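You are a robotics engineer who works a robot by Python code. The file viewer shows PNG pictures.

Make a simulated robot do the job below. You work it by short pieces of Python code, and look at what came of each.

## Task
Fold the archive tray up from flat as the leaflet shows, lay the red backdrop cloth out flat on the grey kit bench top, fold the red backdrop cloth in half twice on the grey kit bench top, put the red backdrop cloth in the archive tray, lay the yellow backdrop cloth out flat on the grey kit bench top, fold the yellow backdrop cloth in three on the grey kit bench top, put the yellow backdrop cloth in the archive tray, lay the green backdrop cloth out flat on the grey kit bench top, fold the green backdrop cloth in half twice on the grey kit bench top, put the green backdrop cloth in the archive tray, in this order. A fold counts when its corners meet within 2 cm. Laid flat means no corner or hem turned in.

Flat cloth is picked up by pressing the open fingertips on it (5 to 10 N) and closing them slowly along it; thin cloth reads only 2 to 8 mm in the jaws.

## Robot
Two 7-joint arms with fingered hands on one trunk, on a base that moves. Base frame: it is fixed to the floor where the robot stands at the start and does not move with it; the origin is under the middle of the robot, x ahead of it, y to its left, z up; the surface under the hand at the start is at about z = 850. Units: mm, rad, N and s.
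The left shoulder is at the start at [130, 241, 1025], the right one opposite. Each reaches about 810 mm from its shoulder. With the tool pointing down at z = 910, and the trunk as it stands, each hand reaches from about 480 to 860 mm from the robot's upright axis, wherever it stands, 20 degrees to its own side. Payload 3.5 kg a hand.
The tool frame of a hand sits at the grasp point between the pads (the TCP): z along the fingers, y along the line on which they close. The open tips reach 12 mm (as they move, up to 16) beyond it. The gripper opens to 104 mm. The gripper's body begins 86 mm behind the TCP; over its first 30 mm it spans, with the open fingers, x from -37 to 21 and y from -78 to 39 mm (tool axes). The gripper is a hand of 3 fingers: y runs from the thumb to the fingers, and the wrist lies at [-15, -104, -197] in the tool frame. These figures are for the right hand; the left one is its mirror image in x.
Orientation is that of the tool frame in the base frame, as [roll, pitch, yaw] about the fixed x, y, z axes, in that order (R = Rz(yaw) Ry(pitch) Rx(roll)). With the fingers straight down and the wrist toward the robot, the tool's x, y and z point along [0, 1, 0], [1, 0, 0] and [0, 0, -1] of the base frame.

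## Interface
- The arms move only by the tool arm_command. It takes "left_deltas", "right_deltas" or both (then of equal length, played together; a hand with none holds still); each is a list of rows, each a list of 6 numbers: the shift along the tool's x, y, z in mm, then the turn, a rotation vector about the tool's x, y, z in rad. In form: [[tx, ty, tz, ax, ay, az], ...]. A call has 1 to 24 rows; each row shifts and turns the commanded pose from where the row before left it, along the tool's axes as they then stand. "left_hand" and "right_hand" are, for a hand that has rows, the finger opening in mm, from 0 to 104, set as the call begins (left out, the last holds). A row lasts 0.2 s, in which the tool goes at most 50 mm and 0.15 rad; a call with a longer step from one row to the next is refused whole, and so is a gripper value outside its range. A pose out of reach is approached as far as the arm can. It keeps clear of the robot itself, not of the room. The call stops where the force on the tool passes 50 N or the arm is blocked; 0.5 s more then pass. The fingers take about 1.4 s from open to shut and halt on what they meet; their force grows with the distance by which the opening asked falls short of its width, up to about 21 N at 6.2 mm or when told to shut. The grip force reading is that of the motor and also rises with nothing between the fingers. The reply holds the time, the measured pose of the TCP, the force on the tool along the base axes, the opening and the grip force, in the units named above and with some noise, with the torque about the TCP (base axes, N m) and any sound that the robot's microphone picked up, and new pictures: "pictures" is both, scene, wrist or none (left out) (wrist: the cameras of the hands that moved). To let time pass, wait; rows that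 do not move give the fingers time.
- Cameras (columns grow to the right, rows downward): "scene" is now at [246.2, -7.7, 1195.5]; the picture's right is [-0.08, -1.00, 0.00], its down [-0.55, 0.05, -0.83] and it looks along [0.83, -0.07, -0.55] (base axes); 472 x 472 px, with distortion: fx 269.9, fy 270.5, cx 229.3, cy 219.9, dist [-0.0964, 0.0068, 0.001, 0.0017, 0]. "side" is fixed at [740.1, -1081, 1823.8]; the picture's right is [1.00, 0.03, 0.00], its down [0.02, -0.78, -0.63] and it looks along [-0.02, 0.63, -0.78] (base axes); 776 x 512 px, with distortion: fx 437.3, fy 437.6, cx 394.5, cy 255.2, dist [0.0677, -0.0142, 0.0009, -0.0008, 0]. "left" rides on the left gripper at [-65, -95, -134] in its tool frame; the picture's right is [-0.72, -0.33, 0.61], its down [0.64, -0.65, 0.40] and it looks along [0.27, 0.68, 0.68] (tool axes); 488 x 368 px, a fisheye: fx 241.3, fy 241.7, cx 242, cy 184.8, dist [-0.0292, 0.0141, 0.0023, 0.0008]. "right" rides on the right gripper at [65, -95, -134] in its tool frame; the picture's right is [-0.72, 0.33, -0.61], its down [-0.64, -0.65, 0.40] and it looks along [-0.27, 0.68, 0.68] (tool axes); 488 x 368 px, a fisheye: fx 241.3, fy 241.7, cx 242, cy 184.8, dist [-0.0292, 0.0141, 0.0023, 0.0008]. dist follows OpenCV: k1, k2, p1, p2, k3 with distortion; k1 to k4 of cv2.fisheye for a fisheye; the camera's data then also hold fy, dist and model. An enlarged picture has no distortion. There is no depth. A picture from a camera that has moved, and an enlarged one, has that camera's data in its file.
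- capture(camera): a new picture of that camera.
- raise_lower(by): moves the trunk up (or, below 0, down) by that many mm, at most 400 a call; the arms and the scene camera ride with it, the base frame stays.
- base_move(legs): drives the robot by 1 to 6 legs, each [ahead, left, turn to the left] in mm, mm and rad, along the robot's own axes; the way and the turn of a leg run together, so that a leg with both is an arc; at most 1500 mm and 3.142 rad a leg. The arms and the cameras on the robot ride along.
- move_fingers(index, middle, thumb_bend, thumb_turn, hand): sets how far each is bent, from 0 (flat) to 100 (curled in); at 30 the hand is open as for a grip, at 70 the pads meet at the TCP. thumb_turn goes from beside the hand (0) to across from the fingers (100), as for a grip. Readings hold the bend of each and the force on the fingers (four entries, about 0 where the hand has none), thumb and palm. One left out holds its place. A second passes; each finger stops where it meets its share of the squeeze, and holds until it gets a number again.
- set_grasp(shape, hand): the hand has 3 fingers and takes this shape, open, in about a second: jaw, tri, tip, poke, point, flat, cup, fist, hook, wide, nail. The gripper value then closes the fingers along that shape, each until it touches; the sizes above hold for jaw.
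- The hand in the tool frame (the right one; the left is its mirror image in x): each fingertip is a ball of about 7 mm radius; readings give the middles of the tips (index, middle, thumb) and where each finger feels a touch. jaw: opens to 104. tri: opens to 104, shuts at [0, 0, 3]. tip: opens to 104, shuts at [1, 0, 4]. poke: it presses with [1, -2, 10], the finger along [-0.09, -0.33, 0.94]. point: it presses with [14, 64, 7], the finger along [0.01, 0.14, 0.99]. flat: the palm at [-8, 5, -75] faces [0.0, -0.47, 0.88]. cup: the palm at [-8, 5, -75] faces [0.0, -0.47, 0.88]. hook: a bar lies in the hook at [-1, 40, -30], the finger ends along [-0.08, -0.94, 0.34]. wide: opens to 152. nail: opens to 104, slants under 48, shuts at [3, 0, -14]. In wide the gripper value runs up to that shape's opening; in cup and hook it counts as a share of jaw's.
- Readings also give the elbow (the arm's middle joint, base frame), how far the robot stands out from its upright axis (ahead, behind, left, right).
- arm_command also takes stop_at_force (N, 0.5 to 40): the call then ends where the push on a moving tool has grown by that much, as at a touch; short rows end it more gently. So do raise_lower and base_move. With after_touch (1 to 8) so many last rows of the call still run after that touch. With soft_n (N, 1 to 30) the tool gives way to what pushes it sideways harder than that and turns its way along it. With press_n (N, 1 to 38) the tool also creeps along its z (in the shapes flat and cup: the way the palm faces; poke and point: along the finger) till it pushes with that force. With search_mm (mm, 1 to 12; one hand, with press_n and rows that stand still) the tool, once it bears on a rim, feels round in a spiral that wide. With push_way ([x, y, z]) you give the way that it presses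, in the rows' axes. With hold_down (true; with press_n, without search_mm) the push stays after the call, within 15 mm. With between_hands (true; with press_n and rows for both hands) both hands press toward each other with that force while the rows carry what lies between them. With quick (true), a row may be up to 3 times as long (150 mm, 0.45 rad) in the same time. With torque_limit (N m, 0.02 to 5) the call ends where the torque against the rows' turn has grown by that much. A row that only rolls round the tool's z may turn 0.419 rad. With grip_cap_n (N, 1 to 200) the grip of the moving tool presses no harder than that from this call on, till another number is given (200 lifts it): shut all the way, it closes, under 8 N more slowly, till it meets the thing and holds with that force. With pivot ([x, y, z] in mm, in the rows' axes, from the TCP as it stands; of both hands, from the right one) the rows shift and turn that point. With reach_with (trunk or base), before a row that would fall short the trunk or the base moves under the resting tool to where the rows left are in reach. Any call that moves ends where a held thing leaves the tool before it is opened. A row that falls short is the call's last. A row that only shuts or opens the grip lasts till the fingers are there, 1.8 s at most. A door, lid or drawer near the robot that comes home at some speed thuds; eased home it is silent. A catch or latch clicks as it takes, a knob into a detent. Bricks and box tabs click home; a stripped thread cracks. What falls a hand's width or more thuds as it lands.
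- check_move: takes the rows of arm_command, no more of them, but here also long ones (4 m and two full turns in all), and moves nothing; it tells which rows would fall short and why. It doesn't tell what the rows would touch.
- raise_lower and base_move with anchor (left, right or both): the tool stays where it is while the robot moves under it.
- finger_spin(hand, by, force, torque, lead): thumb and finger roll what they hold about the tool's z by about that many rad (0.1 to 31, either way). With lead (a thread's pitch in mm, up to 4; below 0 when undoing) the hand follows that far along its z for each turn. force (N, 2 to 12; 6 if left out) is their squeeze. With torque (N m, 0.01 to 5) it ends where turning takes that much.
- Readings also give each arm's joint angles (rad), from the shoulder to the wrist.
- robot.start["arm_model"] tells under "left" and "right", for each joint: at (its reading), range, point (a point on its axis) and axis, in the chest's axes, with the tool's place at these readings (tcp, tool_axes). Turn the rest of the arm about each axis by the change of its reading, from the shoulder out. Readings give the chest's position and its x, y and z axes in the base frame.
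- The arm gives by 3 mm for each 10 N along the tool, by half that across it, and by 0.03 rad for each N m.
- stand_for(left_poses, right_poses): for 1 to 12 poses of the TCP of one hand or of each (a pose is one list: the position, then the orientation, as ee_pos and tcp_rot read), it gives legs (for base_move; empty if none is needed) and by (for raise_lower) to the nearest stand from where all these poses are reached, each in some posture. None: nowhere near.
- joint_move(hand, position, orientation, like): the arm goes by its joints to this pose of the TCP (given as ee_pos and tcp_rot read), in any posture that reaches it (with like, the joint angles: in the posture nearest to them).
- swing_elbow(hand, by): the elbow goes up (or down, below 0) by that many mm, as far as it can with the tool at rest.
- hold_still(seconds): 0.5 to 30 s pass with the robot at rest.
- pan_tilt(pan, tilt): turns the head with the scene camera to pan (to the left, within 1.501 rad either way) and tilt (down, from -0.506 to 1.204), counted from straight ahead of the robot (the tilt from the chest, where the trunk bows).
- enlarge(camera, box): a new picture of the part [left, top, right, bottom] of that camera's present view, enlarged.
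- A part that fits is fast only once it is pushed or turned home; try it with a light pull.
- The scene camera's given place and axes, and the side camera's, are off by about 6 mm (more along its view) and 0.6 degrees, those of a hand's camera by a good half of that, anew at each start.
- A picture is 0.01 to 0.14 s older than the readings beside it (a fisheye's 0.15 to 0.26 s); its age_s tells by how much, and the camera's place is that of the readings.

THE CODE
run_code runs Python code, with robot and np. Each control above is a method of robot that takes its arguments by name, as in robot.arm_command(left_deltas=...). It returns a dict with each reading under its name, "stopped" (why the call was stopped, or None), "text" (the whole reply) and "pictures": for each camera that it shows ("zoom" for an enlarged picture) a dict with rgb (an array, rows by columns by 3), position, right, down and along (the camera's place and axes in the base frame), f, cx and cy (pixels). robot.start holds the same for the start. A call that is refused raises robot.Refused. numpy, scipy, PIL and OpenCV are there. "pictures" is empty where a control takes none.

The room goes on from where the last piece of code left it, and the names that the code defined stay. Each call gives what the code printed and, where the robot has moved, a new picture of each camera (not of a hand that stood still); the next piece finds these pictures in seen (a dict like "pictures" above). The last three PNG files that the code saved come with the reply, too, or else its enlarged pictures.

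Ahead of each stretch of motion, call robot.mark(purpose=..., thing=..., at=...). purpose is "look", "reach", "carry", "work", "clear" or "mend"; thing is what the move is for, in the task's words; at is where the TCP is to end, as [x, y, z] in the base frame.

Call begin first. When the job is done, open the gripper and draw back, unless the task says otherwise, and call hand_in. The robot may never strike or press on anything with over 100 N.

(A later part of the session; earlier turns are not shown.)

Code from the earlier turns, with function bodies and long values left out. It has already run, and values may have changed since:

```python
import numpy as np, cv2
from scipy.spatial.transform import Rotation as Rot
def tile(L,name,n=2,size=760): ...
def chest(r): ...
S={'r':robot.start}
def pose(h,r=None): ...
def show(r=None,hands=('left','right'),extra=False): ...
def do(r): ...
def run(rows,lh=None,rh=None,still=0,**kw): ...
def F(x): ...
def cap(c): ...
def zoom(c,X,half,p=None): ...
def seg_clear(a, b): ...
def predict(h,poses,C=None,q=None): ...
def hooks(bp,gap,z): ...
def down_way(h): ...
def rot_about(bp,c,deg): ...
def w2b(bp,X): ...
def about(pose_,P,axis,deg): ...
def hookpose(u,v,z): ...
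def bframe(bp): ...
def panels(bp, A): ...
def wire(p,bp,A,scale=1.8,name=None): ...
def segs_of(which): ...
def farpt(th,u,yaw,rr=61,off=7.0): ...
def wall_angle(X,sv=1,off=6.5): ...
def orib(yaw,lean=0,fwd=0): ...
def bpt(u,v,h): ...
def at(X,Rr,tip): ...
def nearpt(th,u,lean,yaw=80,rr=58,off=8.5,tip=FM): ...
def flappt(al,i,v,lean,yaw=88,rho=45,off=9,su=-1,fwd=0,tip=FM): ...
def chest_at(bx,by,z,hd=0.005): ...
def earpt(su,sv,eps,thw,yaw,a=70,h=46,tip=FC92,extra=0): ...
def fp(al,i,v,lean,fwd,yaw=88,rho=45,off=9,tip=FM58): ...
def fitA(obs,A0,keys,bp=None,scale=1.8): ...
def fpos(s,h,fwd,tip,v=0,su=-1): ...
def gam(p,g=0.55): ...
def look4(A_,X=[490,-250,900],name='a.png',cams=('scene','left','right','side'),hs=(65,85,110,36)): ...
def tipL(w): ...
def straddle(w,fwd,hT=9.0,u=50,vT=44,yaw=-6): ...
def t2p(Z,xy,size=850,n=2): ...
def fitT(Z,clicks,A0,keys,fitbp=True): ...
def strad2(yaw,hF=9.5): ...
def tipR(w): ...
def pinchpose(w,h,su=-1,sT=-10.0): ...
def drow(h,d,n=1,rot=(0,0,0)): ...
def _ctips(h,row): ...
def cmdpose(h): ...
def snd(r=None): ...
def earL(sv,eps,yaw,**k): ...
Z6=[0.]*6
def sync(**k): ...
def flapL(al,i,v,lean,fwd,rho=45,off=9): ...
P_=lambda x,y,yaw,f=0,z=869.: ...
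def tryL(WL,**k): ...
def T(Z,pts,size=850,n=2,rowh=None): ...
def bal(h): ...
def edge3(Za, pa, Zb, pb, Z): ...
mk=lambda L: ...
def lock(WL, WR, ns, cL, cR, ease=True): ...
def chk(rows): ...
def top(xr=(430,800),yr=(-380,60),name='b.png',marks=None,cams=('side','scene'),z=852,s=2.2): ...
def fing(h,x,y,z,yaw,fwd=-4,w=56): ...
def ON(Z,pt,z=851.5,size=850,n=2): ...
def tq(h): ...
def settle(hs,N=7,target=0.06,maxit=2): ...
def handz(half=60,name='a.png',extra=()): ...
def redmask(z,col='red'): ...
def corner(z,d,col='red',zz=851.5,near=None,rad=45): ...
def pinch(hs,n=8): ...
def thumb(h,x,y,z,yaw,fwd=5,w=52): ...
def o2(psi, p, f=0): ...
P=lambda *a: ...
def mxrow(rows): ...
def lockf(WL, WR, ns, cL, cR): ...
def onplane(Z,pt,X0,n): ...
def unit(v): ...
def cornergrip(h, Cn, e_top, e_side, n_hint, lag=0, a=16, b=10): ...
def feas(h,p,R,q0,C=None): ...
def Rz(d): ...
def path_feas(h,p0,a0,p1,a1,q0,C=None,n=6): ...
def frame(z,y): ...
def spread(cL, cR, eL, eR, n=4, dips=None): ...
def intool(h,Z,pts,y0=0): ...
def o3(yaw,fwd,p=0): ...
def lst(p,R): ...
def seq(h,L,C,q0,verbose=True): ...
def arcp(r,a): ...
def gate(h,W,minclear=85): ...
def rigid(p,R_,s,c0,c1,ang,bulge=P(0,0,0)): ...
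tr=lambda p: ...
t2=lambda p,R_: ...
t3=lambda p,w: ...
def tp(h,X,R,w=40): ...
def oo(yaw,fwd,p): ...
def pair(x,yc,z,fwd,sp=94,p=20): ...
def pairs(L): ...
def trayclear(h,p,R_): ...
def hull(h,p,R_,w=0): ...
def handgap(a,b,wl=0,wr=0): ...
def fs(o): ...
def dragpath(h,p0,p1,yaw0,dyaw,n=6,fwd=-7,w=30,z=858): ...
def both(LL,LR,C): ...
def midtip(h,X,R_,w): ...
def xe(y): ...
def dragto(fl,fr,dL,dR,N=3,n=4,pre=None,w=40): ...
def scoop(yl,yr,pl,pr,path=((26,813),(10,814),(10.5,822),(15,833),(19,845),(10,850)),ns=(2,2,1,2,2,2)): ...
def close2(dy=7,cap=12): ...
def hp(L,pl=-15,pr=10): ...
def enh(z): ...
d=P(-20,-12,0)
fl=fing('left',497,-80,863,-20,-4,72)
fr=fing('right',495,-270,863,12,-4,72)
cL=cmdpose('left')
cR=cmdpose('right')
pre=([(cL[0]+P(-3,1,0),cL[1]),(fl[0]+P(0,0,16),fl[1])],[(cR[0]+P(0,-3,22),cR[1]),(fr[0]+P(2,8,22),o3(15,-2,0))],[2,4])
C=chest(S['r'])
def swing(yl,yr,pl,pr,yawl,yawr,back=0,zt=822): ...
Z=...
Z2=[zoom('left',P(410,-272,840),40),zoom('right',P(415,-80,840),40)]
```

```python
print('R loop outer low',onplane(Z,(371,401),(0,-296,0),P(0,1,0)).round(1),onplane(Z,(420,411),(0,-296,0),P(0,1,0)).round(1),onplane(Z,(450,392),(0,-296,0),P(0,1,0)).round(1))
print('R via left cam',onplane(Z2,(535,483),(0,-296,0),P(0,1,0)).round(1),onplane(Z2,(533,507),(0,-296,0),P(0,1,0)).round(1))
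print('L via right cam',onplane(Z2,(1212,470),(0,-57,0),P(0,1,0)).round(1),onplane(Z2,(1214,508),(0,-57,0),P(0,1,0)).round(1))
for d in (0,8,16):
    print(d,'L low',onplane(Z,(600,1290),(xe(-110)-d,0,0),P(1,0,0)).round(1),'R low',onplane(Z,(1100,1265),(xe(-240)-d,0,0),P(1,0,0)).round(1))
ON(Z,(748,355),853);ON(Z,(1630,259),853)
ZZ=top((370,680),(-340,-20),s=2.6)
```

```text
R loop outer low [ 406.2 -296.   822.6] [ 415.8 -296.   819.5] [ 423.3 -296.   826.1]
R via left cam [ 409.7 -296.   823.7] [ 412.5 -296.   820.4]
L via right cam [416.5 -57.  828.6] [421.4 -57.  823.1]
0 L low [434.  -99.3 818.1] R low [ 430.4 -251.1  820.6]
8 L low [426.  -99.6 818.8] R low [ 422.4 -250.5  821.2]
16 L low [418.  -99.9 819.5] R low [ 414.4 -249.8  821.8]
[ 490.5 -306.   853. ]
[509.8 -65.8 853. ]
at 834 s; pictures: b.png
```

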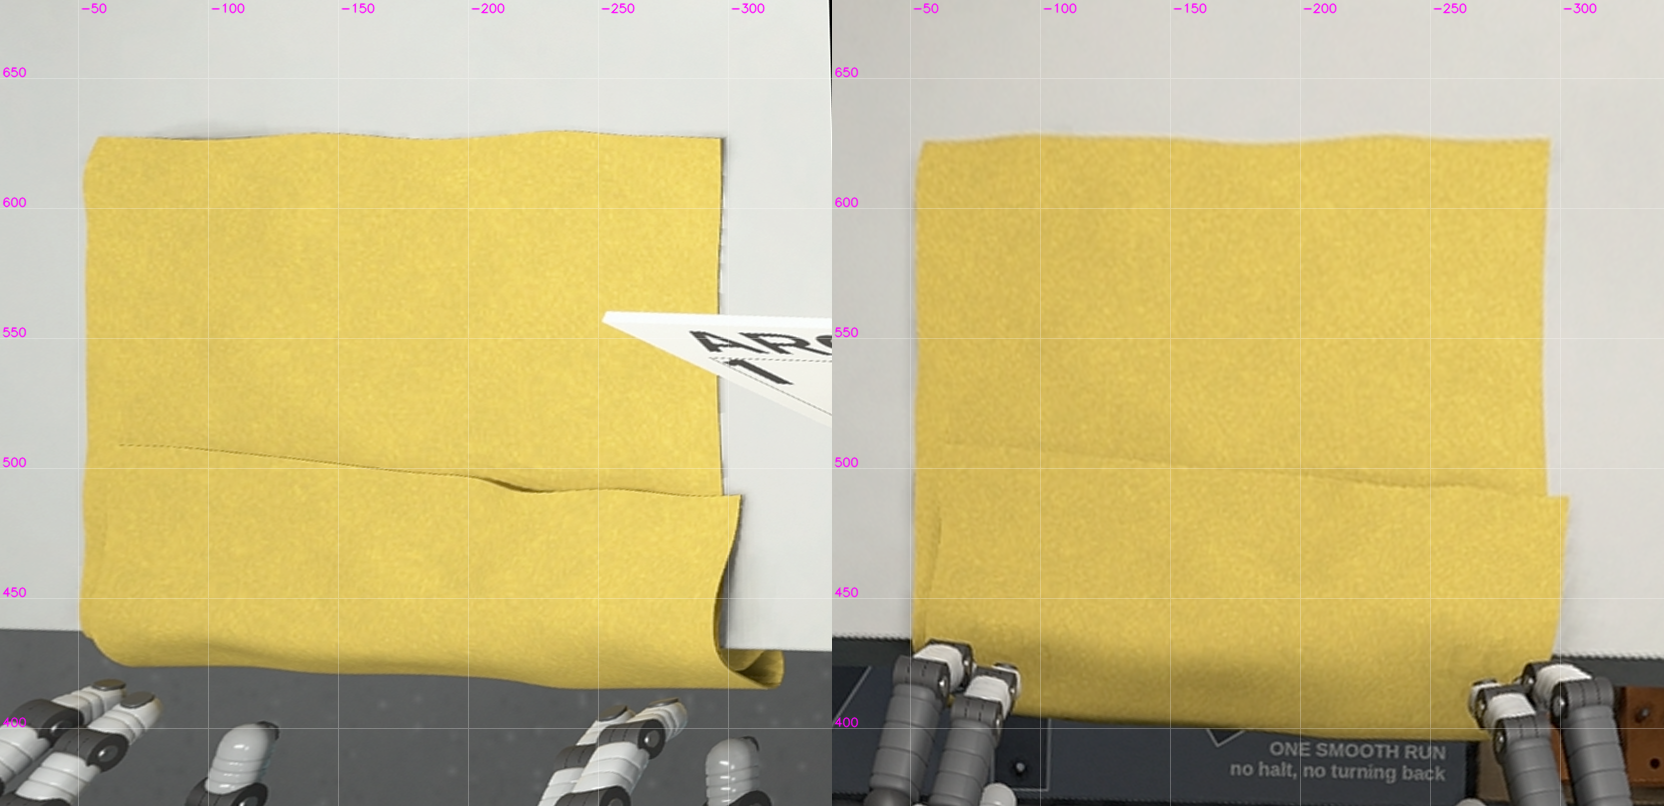

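```python
yl,yr,pl,pr=-79,-274,-15,10
def thp(path,w):
    return [tp('left',[xe(yl)-d,yl,z],o3(0,59,pl),w) for d,z in path],[tp('right',[xe(yr)-d,yr,z],o3(0,59,pr),w) for d,z in path]
cL=cmdpose('left');cR=cmdpose('right')
WL,WR=thp([(42,808),(18,807),(0,810)],64)
rows=lockf(WL,WR,[3,2,2],cL,cR)
assert chk(rows) and gate('right',WR)
run(rows,lh=64,rh=64,stop_at_force=8);show(S['r'])
if not S['r']['stopped']:
    cL=cmdpose('left');cR=cmdpose('right')
    WL,WR=thp([(7,816),(14,826),(20,838),(21,850),(17,860)],64)
    rows=lockf(WL,WR,[2,2,2,2,2],cL,cR)
    assert chk(rows)
    run(rows,stop_at_force=8);show(S['r'])
Z=[zoom('side',P(440,-285,855),20),zoom('side',P(450,-70,855),20),zoom('left',P(420,-272,860),36),zoom('right',P(425,-80,860),36)]
tile([gam(z,0.7) for z in Z],'a.png',2,850)
ZZ=top((370,680),(-340,-20),s=2.6)
```

```text
7 rows [(np.float64(12.5), np.float64(0.0)), (np.float64(12.5), np.float64(0.0))] every row is in reach
left fingertips at the last pose, as now bent (base frame): [[469.0, -85.0, 867.0], [473.0, -69.0, 864.0], [441.0, -79.0, 819.0]]
right fingertips at the last pose, as now bent (base frame): [[464.0, -268.0, 866.0], [466.0, -284.0, 865.0], [436.0, -274.0, 819.0]]
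right [(0.0, 0.0, 0.62, 7.0, 206.0), (0.0, 0.0, 0.62, 7.0, 201.0), (0.0, 0.0, 0.63, 7.0, 197.0)]
t 837.0 stopped: None base [24.1, -99.0, 0.003]
  left [451.2 -78.3 843.6] z [ 0.8 -0.3 -0.5] y [0.5 0.  0.9] F [-0.1, 0.8, 0.0] w 61.9 g 0.1 ff [0.0, 0.0, 0.1, 0.0, 0.0, 0.1]
  right [ 447.6 -274.4  844.8] z [ 0.8  0.2 -0.5] y [0.5 0.  0.8] F [-1.8, -0.2, 0.1] w 63.0 g 0.1 ff [0.1, 0.0, 0.0, 0.1, 0.0, 0.1]
   left joints allow a turn about the tool's z of : [5.236, -1.92]
   right joints allow a turn about the tool's z of : [1.222, -4.887]
   stops so far : 1, the hardest at 67 N
10 rows [(np.float64(6.9), np.float64(0.0)), (np.float64(6.9), np.float64(0.0))] every row is in reach
left fingertips at the last pose, as now bent (base frame): [[457.0, -86.0, 926.0], [462.0, -70.0, 925.0], [418.0, -80.0, 859.0]]
right fingertips at the last pose, as now bent (base frame): [[453.0, -268.0, 927.0], [455.0, -285.0, 925.0], [412.0, -274.0, 858.0]]
t 839.7 stopped: None base [24.2, -99.0, 0.003]
  left [434.5 -79.8 894.6] z [ 0.8 -0.3 -0.5] y [0.5 0.  0.9] F [-0.1, -0.1, 0.4] w 61.9 g 0.1 ff [0.0, 0.1, 0.0, 0.0, 0.0, 0.0]
  right [ 429.1 -274.5  894.4] z [ 0.8  0.2 -0.5] y [0.5 0.  0.8] F [-0.6, -0.7, -0.6] w 62.7 g 0.0 ff [0.0, 0.0, 0.0, 0.0, 0.0, 0.1]
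   left joints allow a turn about the tool's z of : [5.061, -2.094]
   right joints allow a turn about the tool's z of : [1.222, -4.712]
   stops so far : 1, the hardest at 67 N
at 840 s; pictures: scene, right, left, side, a.png, b.png
```

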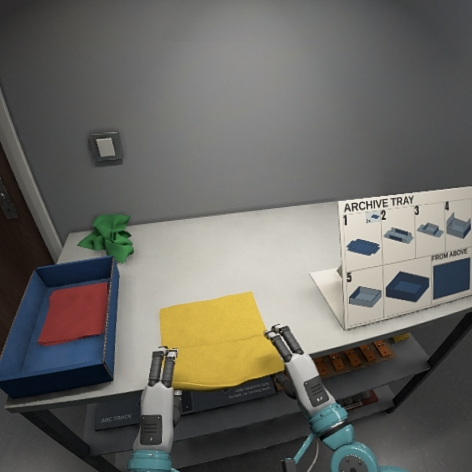

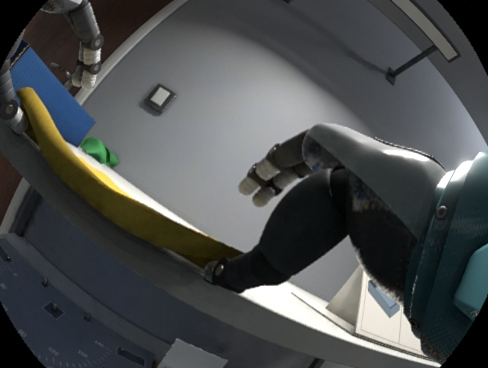

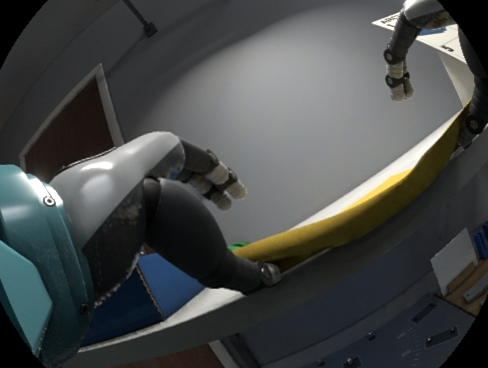

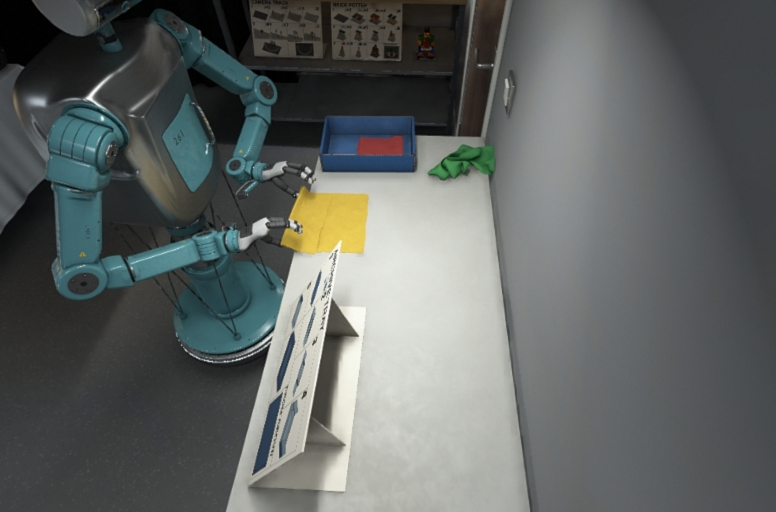

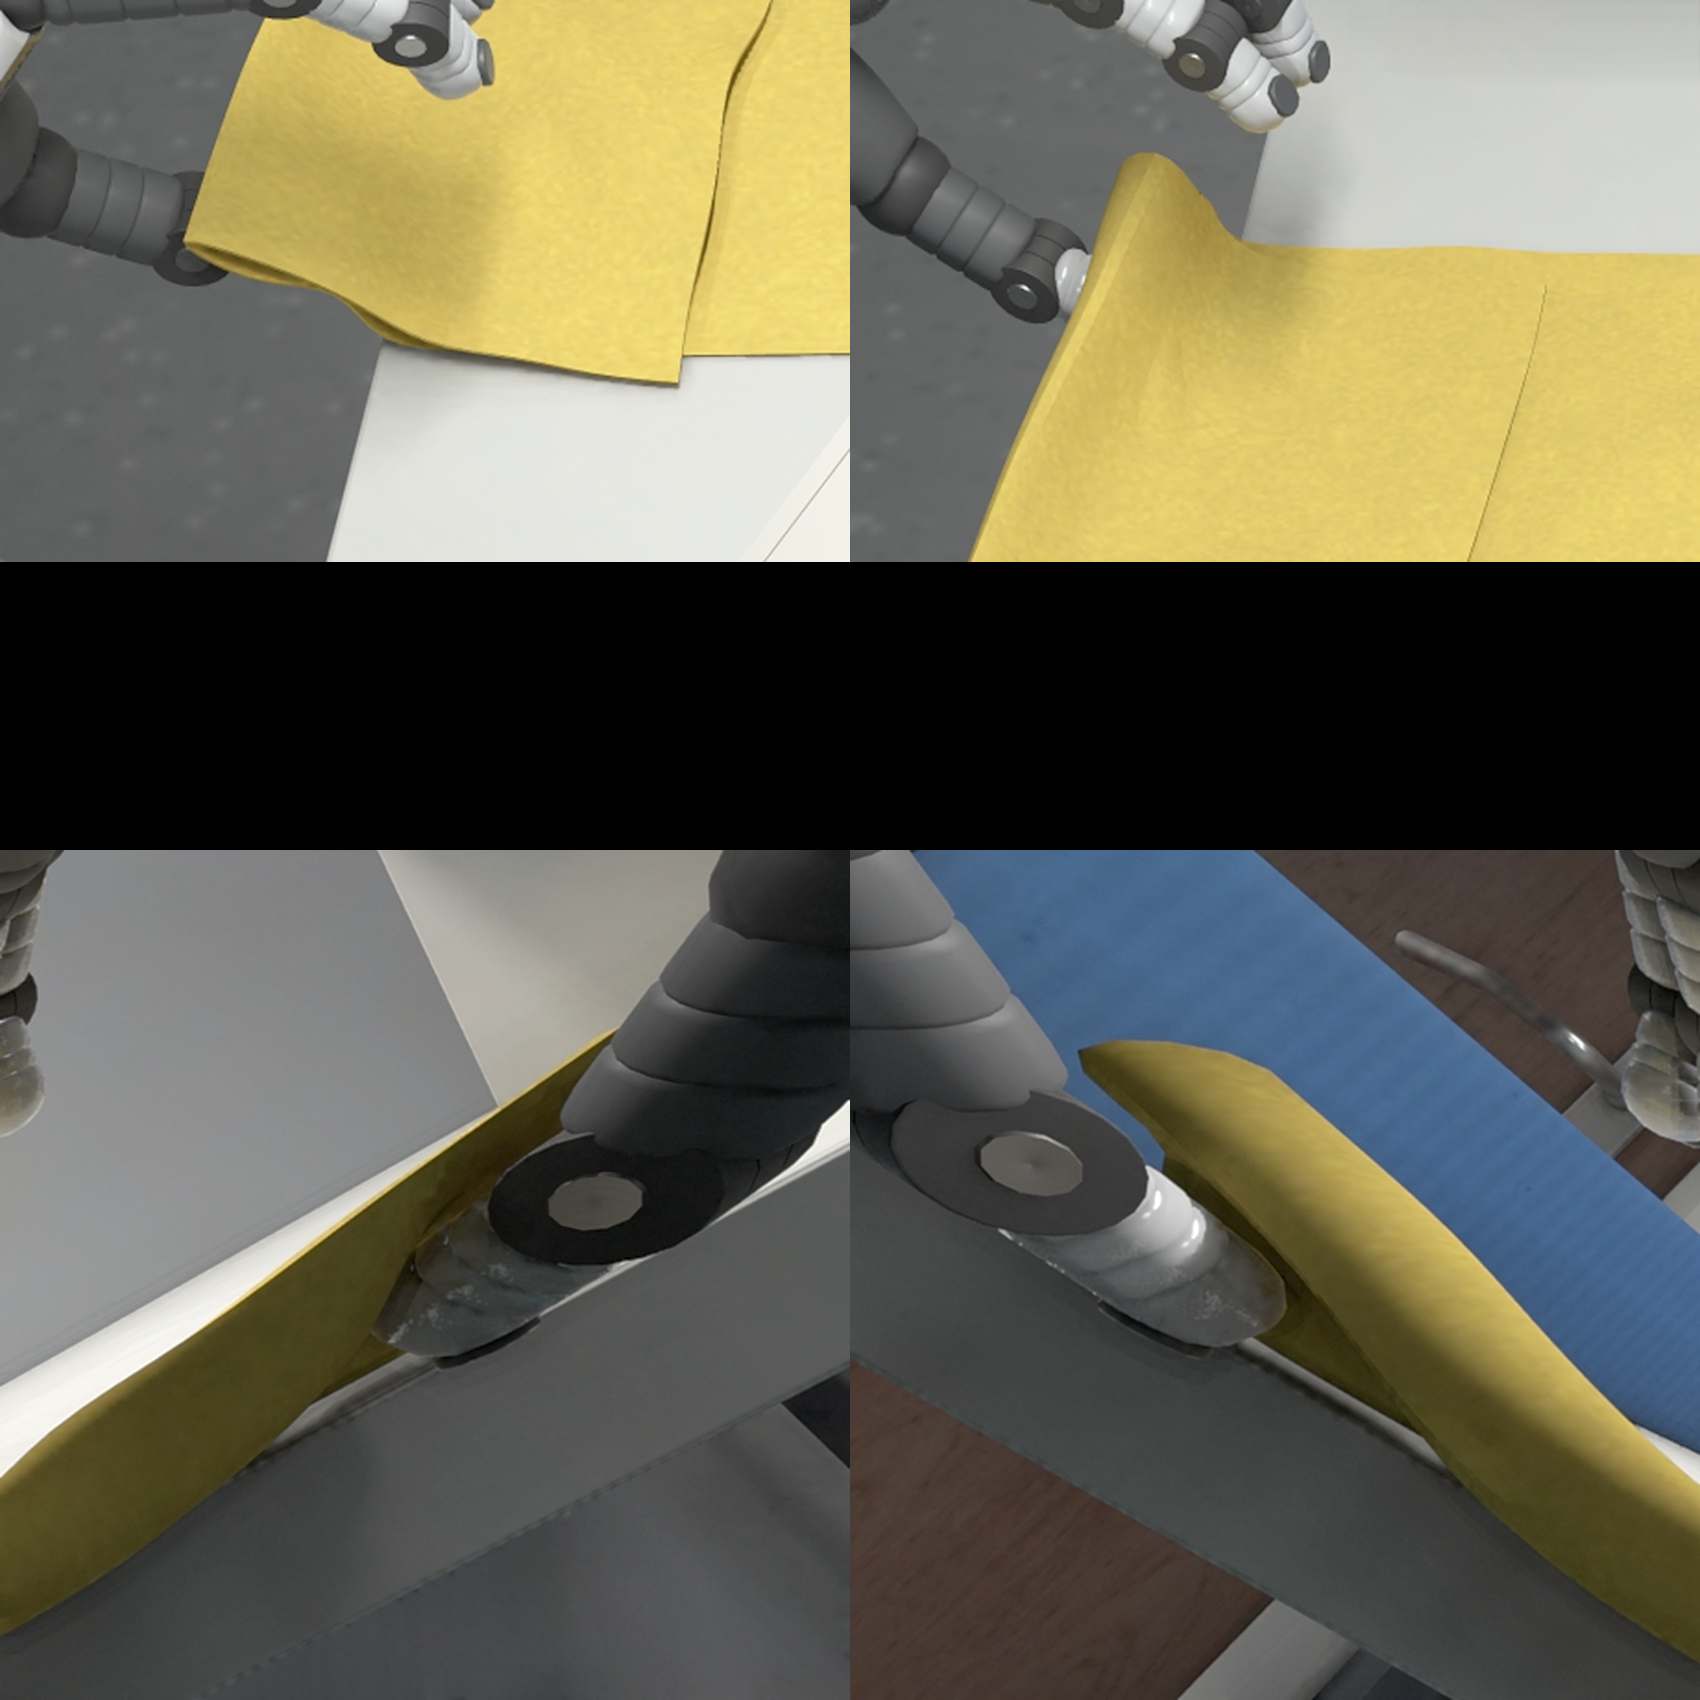

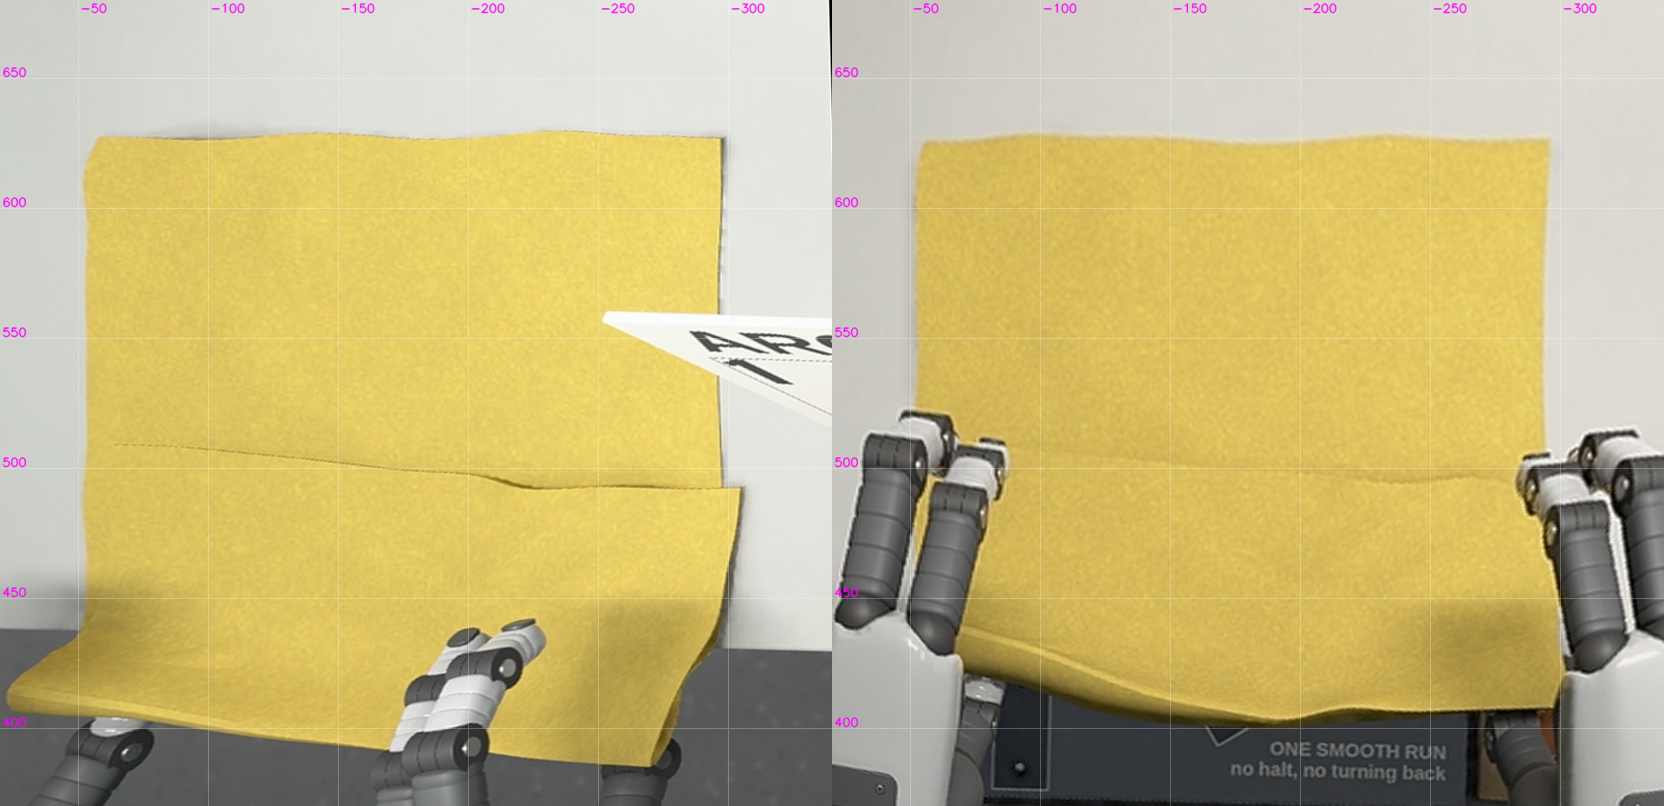

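```python
cL=cmdpose('left');cR=cmdpose('right');C=chest(S['r'])
fr=midtip('right',[612,-218,861],o3(34,-3,15),56);fl=fing('left',486,-186,864,-11,-6,56)
WL=[(cL[0]+P(-38,0,2),cL[1]),(P(405,-100,925),o3(-4,30,-8)),(P(446,-165,900),o3(-10,2,-1)),fl]
WR=[(cR[0]+P(-42,0,2),cR[1]),(P(430,-272,930),o3(10,32,11)),(P(555,-240,900),o3(30,3,14)),fr]
rows=lockf(WL,WR,[2,4,5,3],cL,cR)
def track(rows,cL,cR):
    out={}
    for h,c in (('left',cL),('right',cR)):
        if h not in rows: continue
        p,Q=c[0].copy(),c[1].copy();L=[]
        for r_ in rows[h]: p=p+Q@np.array(r_[:3]);Q=Q@Rot.from_rotvec(r_[3:]).as_matrix();L.append((p.copy(),Q.copy()))
        out[h]=L
    return out
tr=track(rows,cL,cR);print([handgap(a,b,56,56)[0] for a,b in zip(tr['left'],tr['right'])])
print([np.round(p+Q@tipL(56)[0]).tolist() for p,Q in tr['left']])
print(gate('right',WR),chk(rows))
print(fs(seq('left',WL+[(fl[0]+P(-45,0,0),fl[1])],C,S['r']['left_joint angles'])))
print(fs(seq('right',WR+[(fr[0]+P(60,0,0),fr[1]),(fr[0]+P(124,0,0),fr[1])],C,S['r']['right_joint angles'])))
```

```text
[84.6, 84.6, 84.9, 85.8, 86.5, 86.6, 86.1, 83.4, 79.7, 78.0, 79.7, 79.1, 73.7, 67.0, 61.4, 57.0]
[[398.0, -79.0, 864.0], [383.0, -79.0, 865.0], [382.0, -80.0, 868.0], [380.0, -83.0, 877.0], [377.0, -87.0, 889.0], [376.0, -93.0, 900.0], [376.0, -99.0, 905.0], [379.0, -107.0, 907.0], [386.0, -119.0, 907.0], [395.0, -131.0, 905.0], [403.0, -144.0, 902.0], [409.0, -154.0, 898.0], [412.0, -161.0, 894.0], [415.0, -167.0, 888.0], [416.0, -172.0, 881.0], [417.0, -175.0, 872.0]]
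right [(0.0, 0.0, 0.45, 4.0, 215.0), (0.0, 0.0, 0.13, 4.0, 210.0), (0.0, 0.0, 0.87, 4.0, 152.0), (0.0, 0.0, 0.91, 2.0, 136.0)]
16 rows [(np.float64(22.6), np.float64(0.147)), (np.float64(28.6), np.float64(0.146))] left hand would fall short: row 6, 7, 8, 9, 10, 11, 12, 13 (row 6: the arm would meet the robot's body; short by 10.0 mm and 0.14 rad; another posture of the arm reaches the last pose; with reach_with the robot looks for a place from which the rows are in reach)
left fingertips at the last pose, as now bent (base frame): [[486.0, -195.0, 864.0], [491.0, -179.0, 864.0], [412.0, -175.0, 873.0]]
right fingertips at the last pose, as now bent (base frame): [[606.0, -203.0, 865.0], [615.0, -216.0, 861.0], [545.0, -251.0, 869.0]]
True False
[(0.0, 0.0, 0.36, 6.0, 402.0), (0.0, 0.0, 0.29, 4.0, 383.0), (0.0, 0.0, 0.39, 6.0, 311.0), (0.0, 0.0, 0.43, 2.0, 293.0), (0.0, 0.0, 0.36, 6.0, 297.0)]
[(0.0, 0.0, 0.45, 4.0, 215.0), (0.0, 0.0, 0.13, 4.0, 210.0), (0.0, 0.0, 0.87, 4.0, 152.0), (0.0, 0.0, 0.91, 2.0, 136.0), (0.0, 0.0, 0.73, 2.0, 127.0), (13.0, 0.06, 0.17, 4.0, 140.0)]
at 840 s; pictures: scene, side
```

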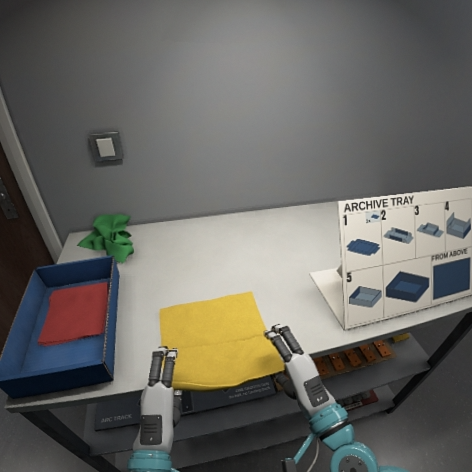

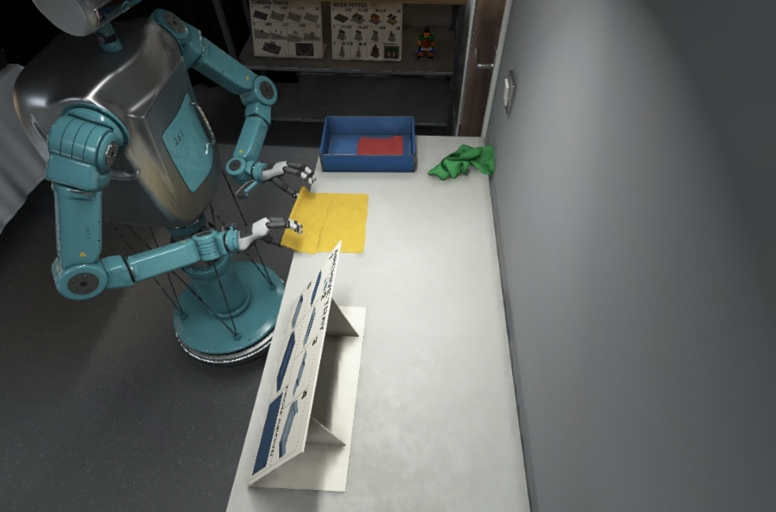

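```python
qL=S['r']['left_joint angles'];qR=S['r']['right_joint angles']
for pin,w_,yw,p_ in (((604,-150),80,-30,-12),((604,-140),80,-25,-8),((604,-160),104,-30,-12),((604,-150),56,-34,-15)):
    fl=midtip('left',[*pin,861],o3(yw,-3,p_),w_);fr=fing('right',486,-196,864,16,-6,56)
    WL=[(cL[0]+P(-36,0,2),cL[1]),(P(440,-76,930),o3(-10,34,-13)),(fl[0]+P(-20,10,36),o3(yw+3,2,p_)),fl]
    WR=[(cR[0]+P(-40,0,2),cR[1]),(P(415,-270,925),o3(6,34,7)),(P(448,-222,898),o3(14,2,1)),fr]
    rows=lockf(WL,WR,[2,4,5,3],cL,cR);tr=track(rows,cL,cR)
    print(pin,w_,min(handgap(a,b,w_,56)[0] for a,b in zip(tr['left'],tr['right'])),fs(seq('left',WL+[(fl[0]+P(60,0,0),fl[1]),(fl[0]+P(127,0,0),fl[1])],C,qL))[-3:])
    r2={'left':rows['left']+[list(fl[1].T@P(63,0,0))+[0,0,0]]*2,'right':rows['right']+[list(fr[1].T@P(-23,-3,0))+[0,0,0]]*2}
    t=robot.check_move(**{h+'_deltas':[[float(x) for x in r_] for r_ in v] for h,v in r2.items()})['text'];print('   ',len(r2['left']),t[:260].replace('\n',' | '))
```

```text
(604, -150) 80 59.8 [(0.0, 0.0, 0.65, 2.0, 349.0), (0.0, 0.0, 0.49, 2.0, 364.0), (15.0, 0.06, 0.17, 4.0, 386.0)]
    17 left hand would fall short: row 17 (row 17: the arm is stretched; short by 25.0 mm and 0.0 rad; the last pose is in reach with the trunk moved by -150.0 mm; with reach_with the robot looks for a place from which the rows are in reach) | left fingertips at the la
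(604, -140) 80 46.4 [(0.0, 0.0, 0.64, 2.0, 354.0), (0.0, 0.0, 0.51, 2.0, 369.0), (9.0, 0.04, 0.16, 2.0, 392.0)]
    17 left hand would fall short: row 17 (row 17: the arm is stretched; short by 13.0 mm and 0.0 rad; the last pose is in reach with the trunk moved by -150.0 mm; with reach_with the robot looks for a place from which the rows are in reach) | left fingertips at the la
(604, -160) 104 51.8 [(0.0, 0.0, 0.66, 2.0, 343.0), (0.0, 0.0, 0.51, 2.0, 357.0), (10.0, 0.04, 0.17, 4.0, 379.0)]
    17 left hand would fall short: row 17 (row 17: the arm is stretched; short by 16.0 mm and 0.0 rad; the last pose is in reach with the trunk moved by -150.0 mm; with reach_with the robot looks for a place from which the rows are in reach) | left fingertips at the la
(604, -150) 56 63.4 [(0.0, 0.0, 0.62, 2.0, 348.0), (0.0, 0.0, 0.4, 2.0, 365.0), (26.0, 0.11, 0.16, 4.0, 386.0)]
    18 left hand would fall short: row 18 (row 18: the arm is stretched; short by 47.0 mm and 0.0 rad; the last pose is in reach with the trunk moved by -200.0 mm; with reach_with the robot looks for a place from which the rows are in reach) | left fingertips at the la
at 840 s; pictures: scene, side
```

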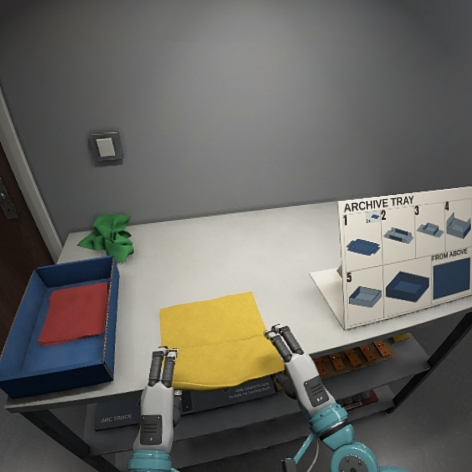

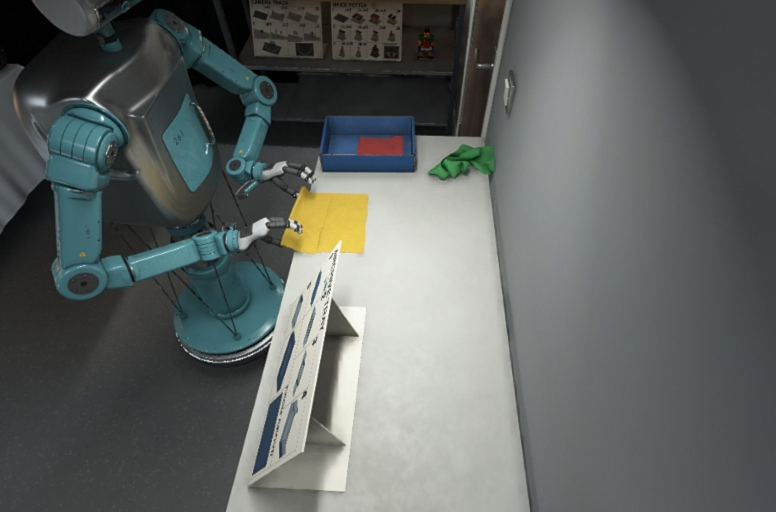

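```python
w_=96
fl=midtip('left',[590,-147,861],o3(-28,-3,-11),w_);fr=fing('right',486,-188,864,18,-6,56)
WL=[(cL[0]+P(-36,0,2),cL[1]),(P(436,-76,932),o3(-10,34,-13)),(fl[0]+P(-20,10,40),o3(-25,2,-11)),fl]
WR=[(cR[0]+P(-40,0,2),cR[1]),(P(415,-270,925),o3(6,34,7)),(P(448,-218,898),o3(16,2,1)),fr]
rows=lockf(WL,WR,[2,4,5,3],cL,cR);tr=track(rows,cL,cR)
g_=min(handgap(a,b,w_,56)[0] for a,b in zip(tr['left'],tr['right']));print(g_)
print([np.round(p+Q@tipL(w_)[0]).tolist() for p,Q in tr['left']])
print(fs(seq('left',WL+[(fl[0]+P(60,0,0),fl[1]),(fl[0]+P(127,0,0),fl[1])],C,qL))[-3:])
if g_>25 and gate('right',WR) and chk(rows):
    robot.mark(purpose='mend',thing='yellow backdrop cloth',at=[408,-210,866])
    run({h:v[:6] for h,v in rows.items()})
    run({h:v[6:] for h,v in rows.items()},lh=w_,rh=56)
    do(robot.arm_command(left_deltas=[Z6]*4,press_n=8,hold_down=True));show(S['r'])
    ZZ=top((370,680),(-340,-20),s=2.6)
```

```text
45.3
[[387.0, -79.0, 846.0], [374.0, -79.0, 848.0], [375.0, -78.0, 853.0], [377.0, -76.0, 867.0], [382.0, -73.0, 883.0], [389.0, -69.0, 896.0], [397.0, -68.0, 901.0], [410.0, -71.0, 905.0], [426.0, -78.0, 908.0], [443.0, -86.0, 909.0], [458.0, -93.0, 908.0], [469.0, -97.0, 904.0], [477.0, -100.0, 897.0], [484.0, -103.0, 885.0], [488.0, -104.0, 870.0]]
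[(0.0, 0.0, 0.7, 2.0, 350.0), (0.0, 0.0, 0.58, 2.0, 363.0), (1.0, 0.0, 0.2, 2.0, 384.0)]
right [(0.0, 0.0, 0.45, 4.0, 215.0), (0.0, 0.0, 0.09, 4.0, 216.0), (0.0, 0.0, 0.31, 4.0, 255.0), (0.0, 0.0, 0.48, 4.0, 254.0)]
15 rows [(np.float64(23.4), np.float64(0.138)), (np.float64(25.6), np.float64(0.132))] every row is in reach
left fingertips at the last pose, as now bent (base frame): [[567.0, -154.0, 865.0], [575.0, -140.0, 862.0], [501.0, -112.0, 869.0]]
right fingertips at the last pose, as now bent (base frame): [[487.0, -179.0, 863.0], [492.0, -195.0, 863.0], [415.0, -208.0, 873.0]]
t 845.0 stopped: None base [24.1, -99.0, 0.005]
  left [ 534.9 -131.5  865.6] z [-0.1 -0.1 -1. ] y [ 0.9 -0.5 -0. ] F [-0.4, 2.0, 7.5] w 95.9 g 0.1 ff [0.0, 7.5, 0.1, 0.0, 0.0, 0.1]
  right [ 452.  -197.3  870.6] z [-0.1 -0.  -1. ] y [ 0.9  0.3 -0.1] F [0.6, 0.3, -0.3] w 55.7 g 0.0 ff [0.0, 0.0, 0.1, 0.0, 0.0, 0.1]
   left_mean force : [-0.19, 1.49, 4.98]
   left_still pressing with : 8
   left_touch : [None, [15.8, 55.8, 11.0], None]
   right_mean force : [0.11, -0.14, 0.15]
   left joints allow a turn about the tool's z of : [0.349, -1.745]
   stops so far : 1, the hardest at 67 N
at 845 s; pictures: scene, right, left, side, b.png
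```

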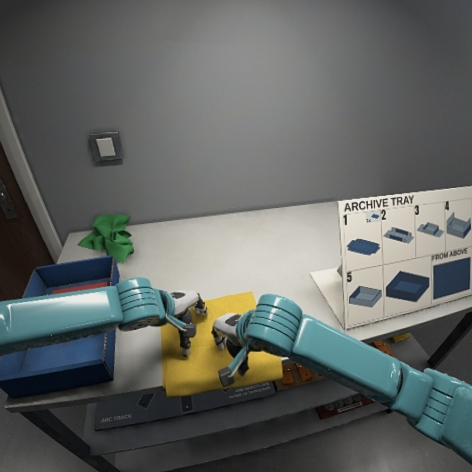

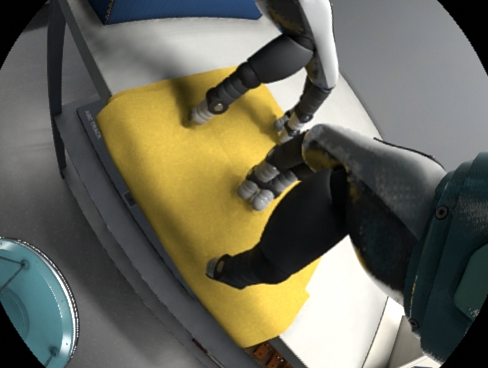

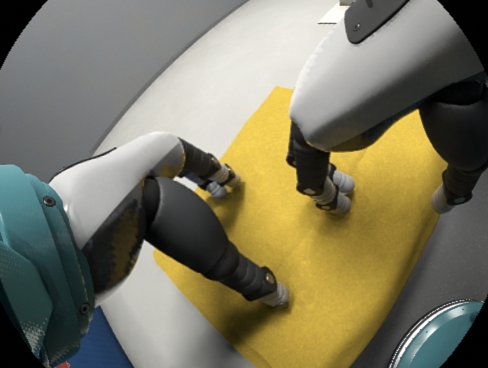

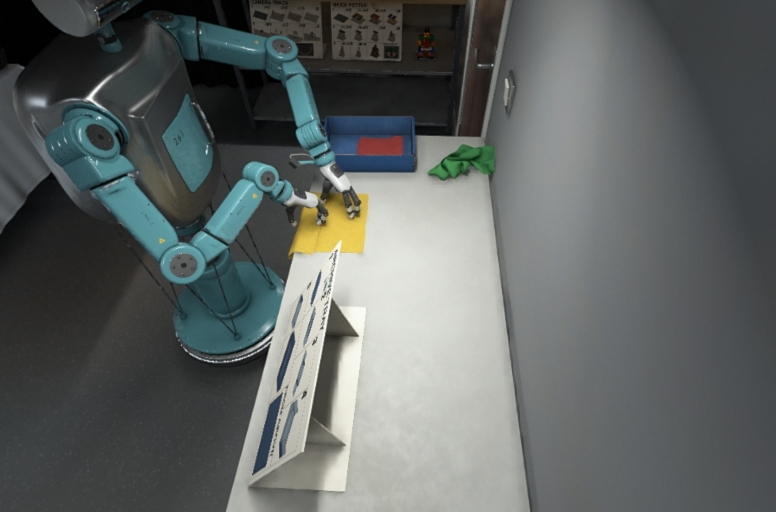

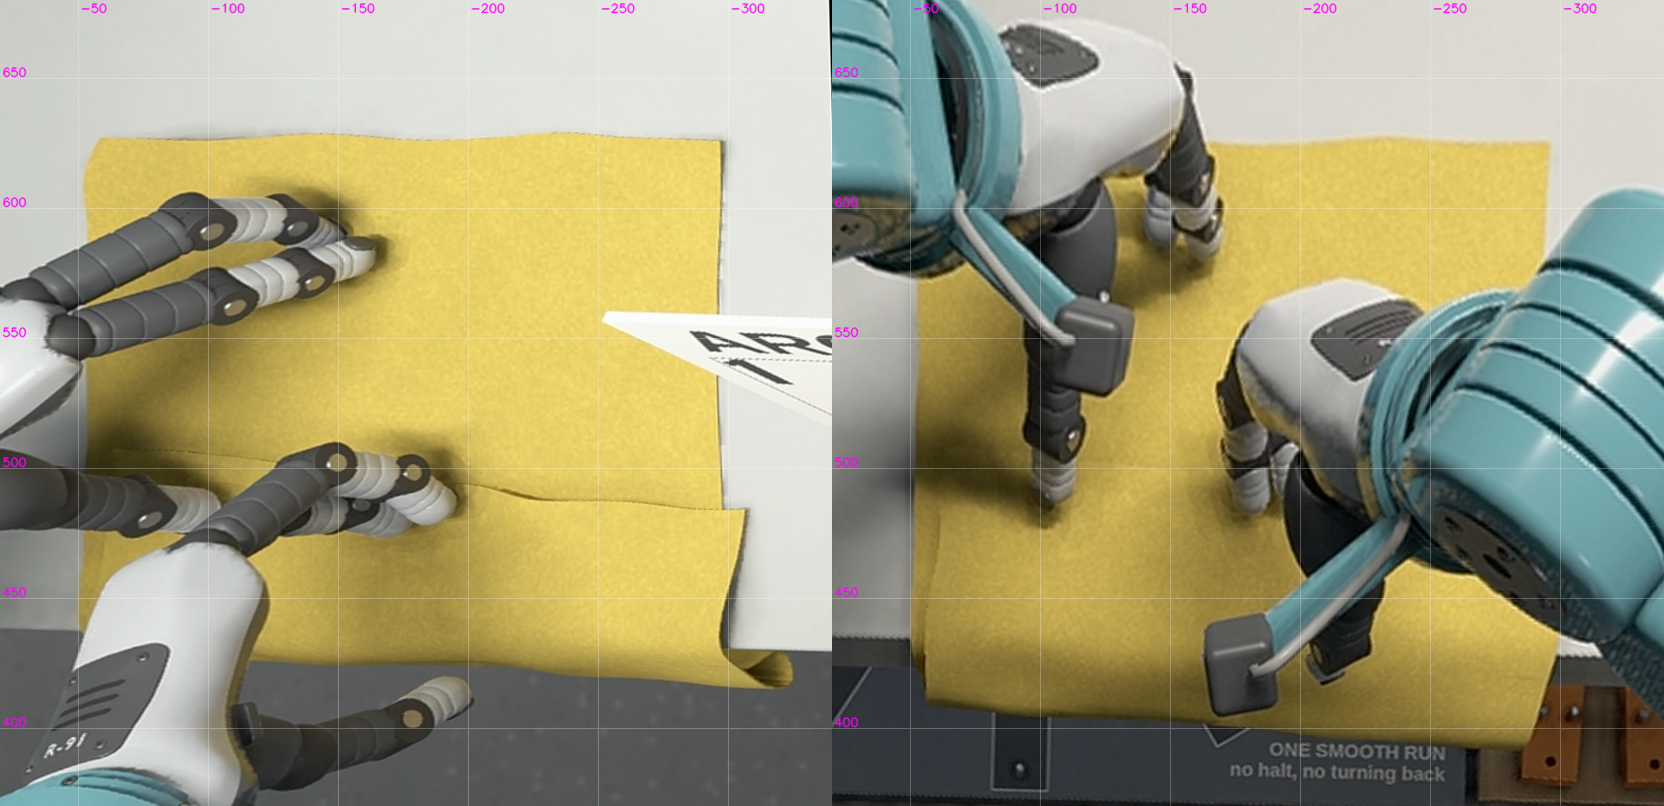

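```python
do(robot.arm_command(right_deltas=drow('right',[-4,0,-1.5])+[Z6]*3,press_n=3.5));print(np.round(pose('right')[0],1),S['r']['right_contact_force'])
do(robot.arm_command(right_deltas=drow('right',[-39,-5,0],7),press_n=3.5));show(S['r'])
Z=[zoom('side',P(480,-172,830),56),zoom('scene',P(480,-172,830),130)]
tile([gam(z,0.8) for z in Z],'a.png',2,850)
```

```text
[ 445.6 -195.6  865.7] [0.4, 0.6, 2.7]
t 848.2 stopped: None base [24.2, -99.0, 0.003]
  left [ 535.2 -131.6  865.8] z [-0.1 -0.1 -1. ] y [ 0.9 -0.5 -0. ] F [-2.1, 2.6, 8.0] w 96.7 g 0.0 ff [0.0, 8.1, 0.0, 0.0, 0.0, 0.0]
  right [ 408.7 -201.9  867.7] z [-0.1 -0.  -1. ] y [ 0.9  0.3 -0.1] F [1.6, -0.3, 2.6] w 55.9 g 0.1 ff [0.1, 0.0, 0.0, 0.0, 0.0, 0.1]
   left_still pressing with : 8
   left_touch : [None, [15.6, 57.3, 12.1], None]
   right joints allow a turn about the tool's z of : [1.047, -3.316]
   stops so far : 1, the hardest at 67 N
at 849 s; pictures: scene, right, side, a.png
```

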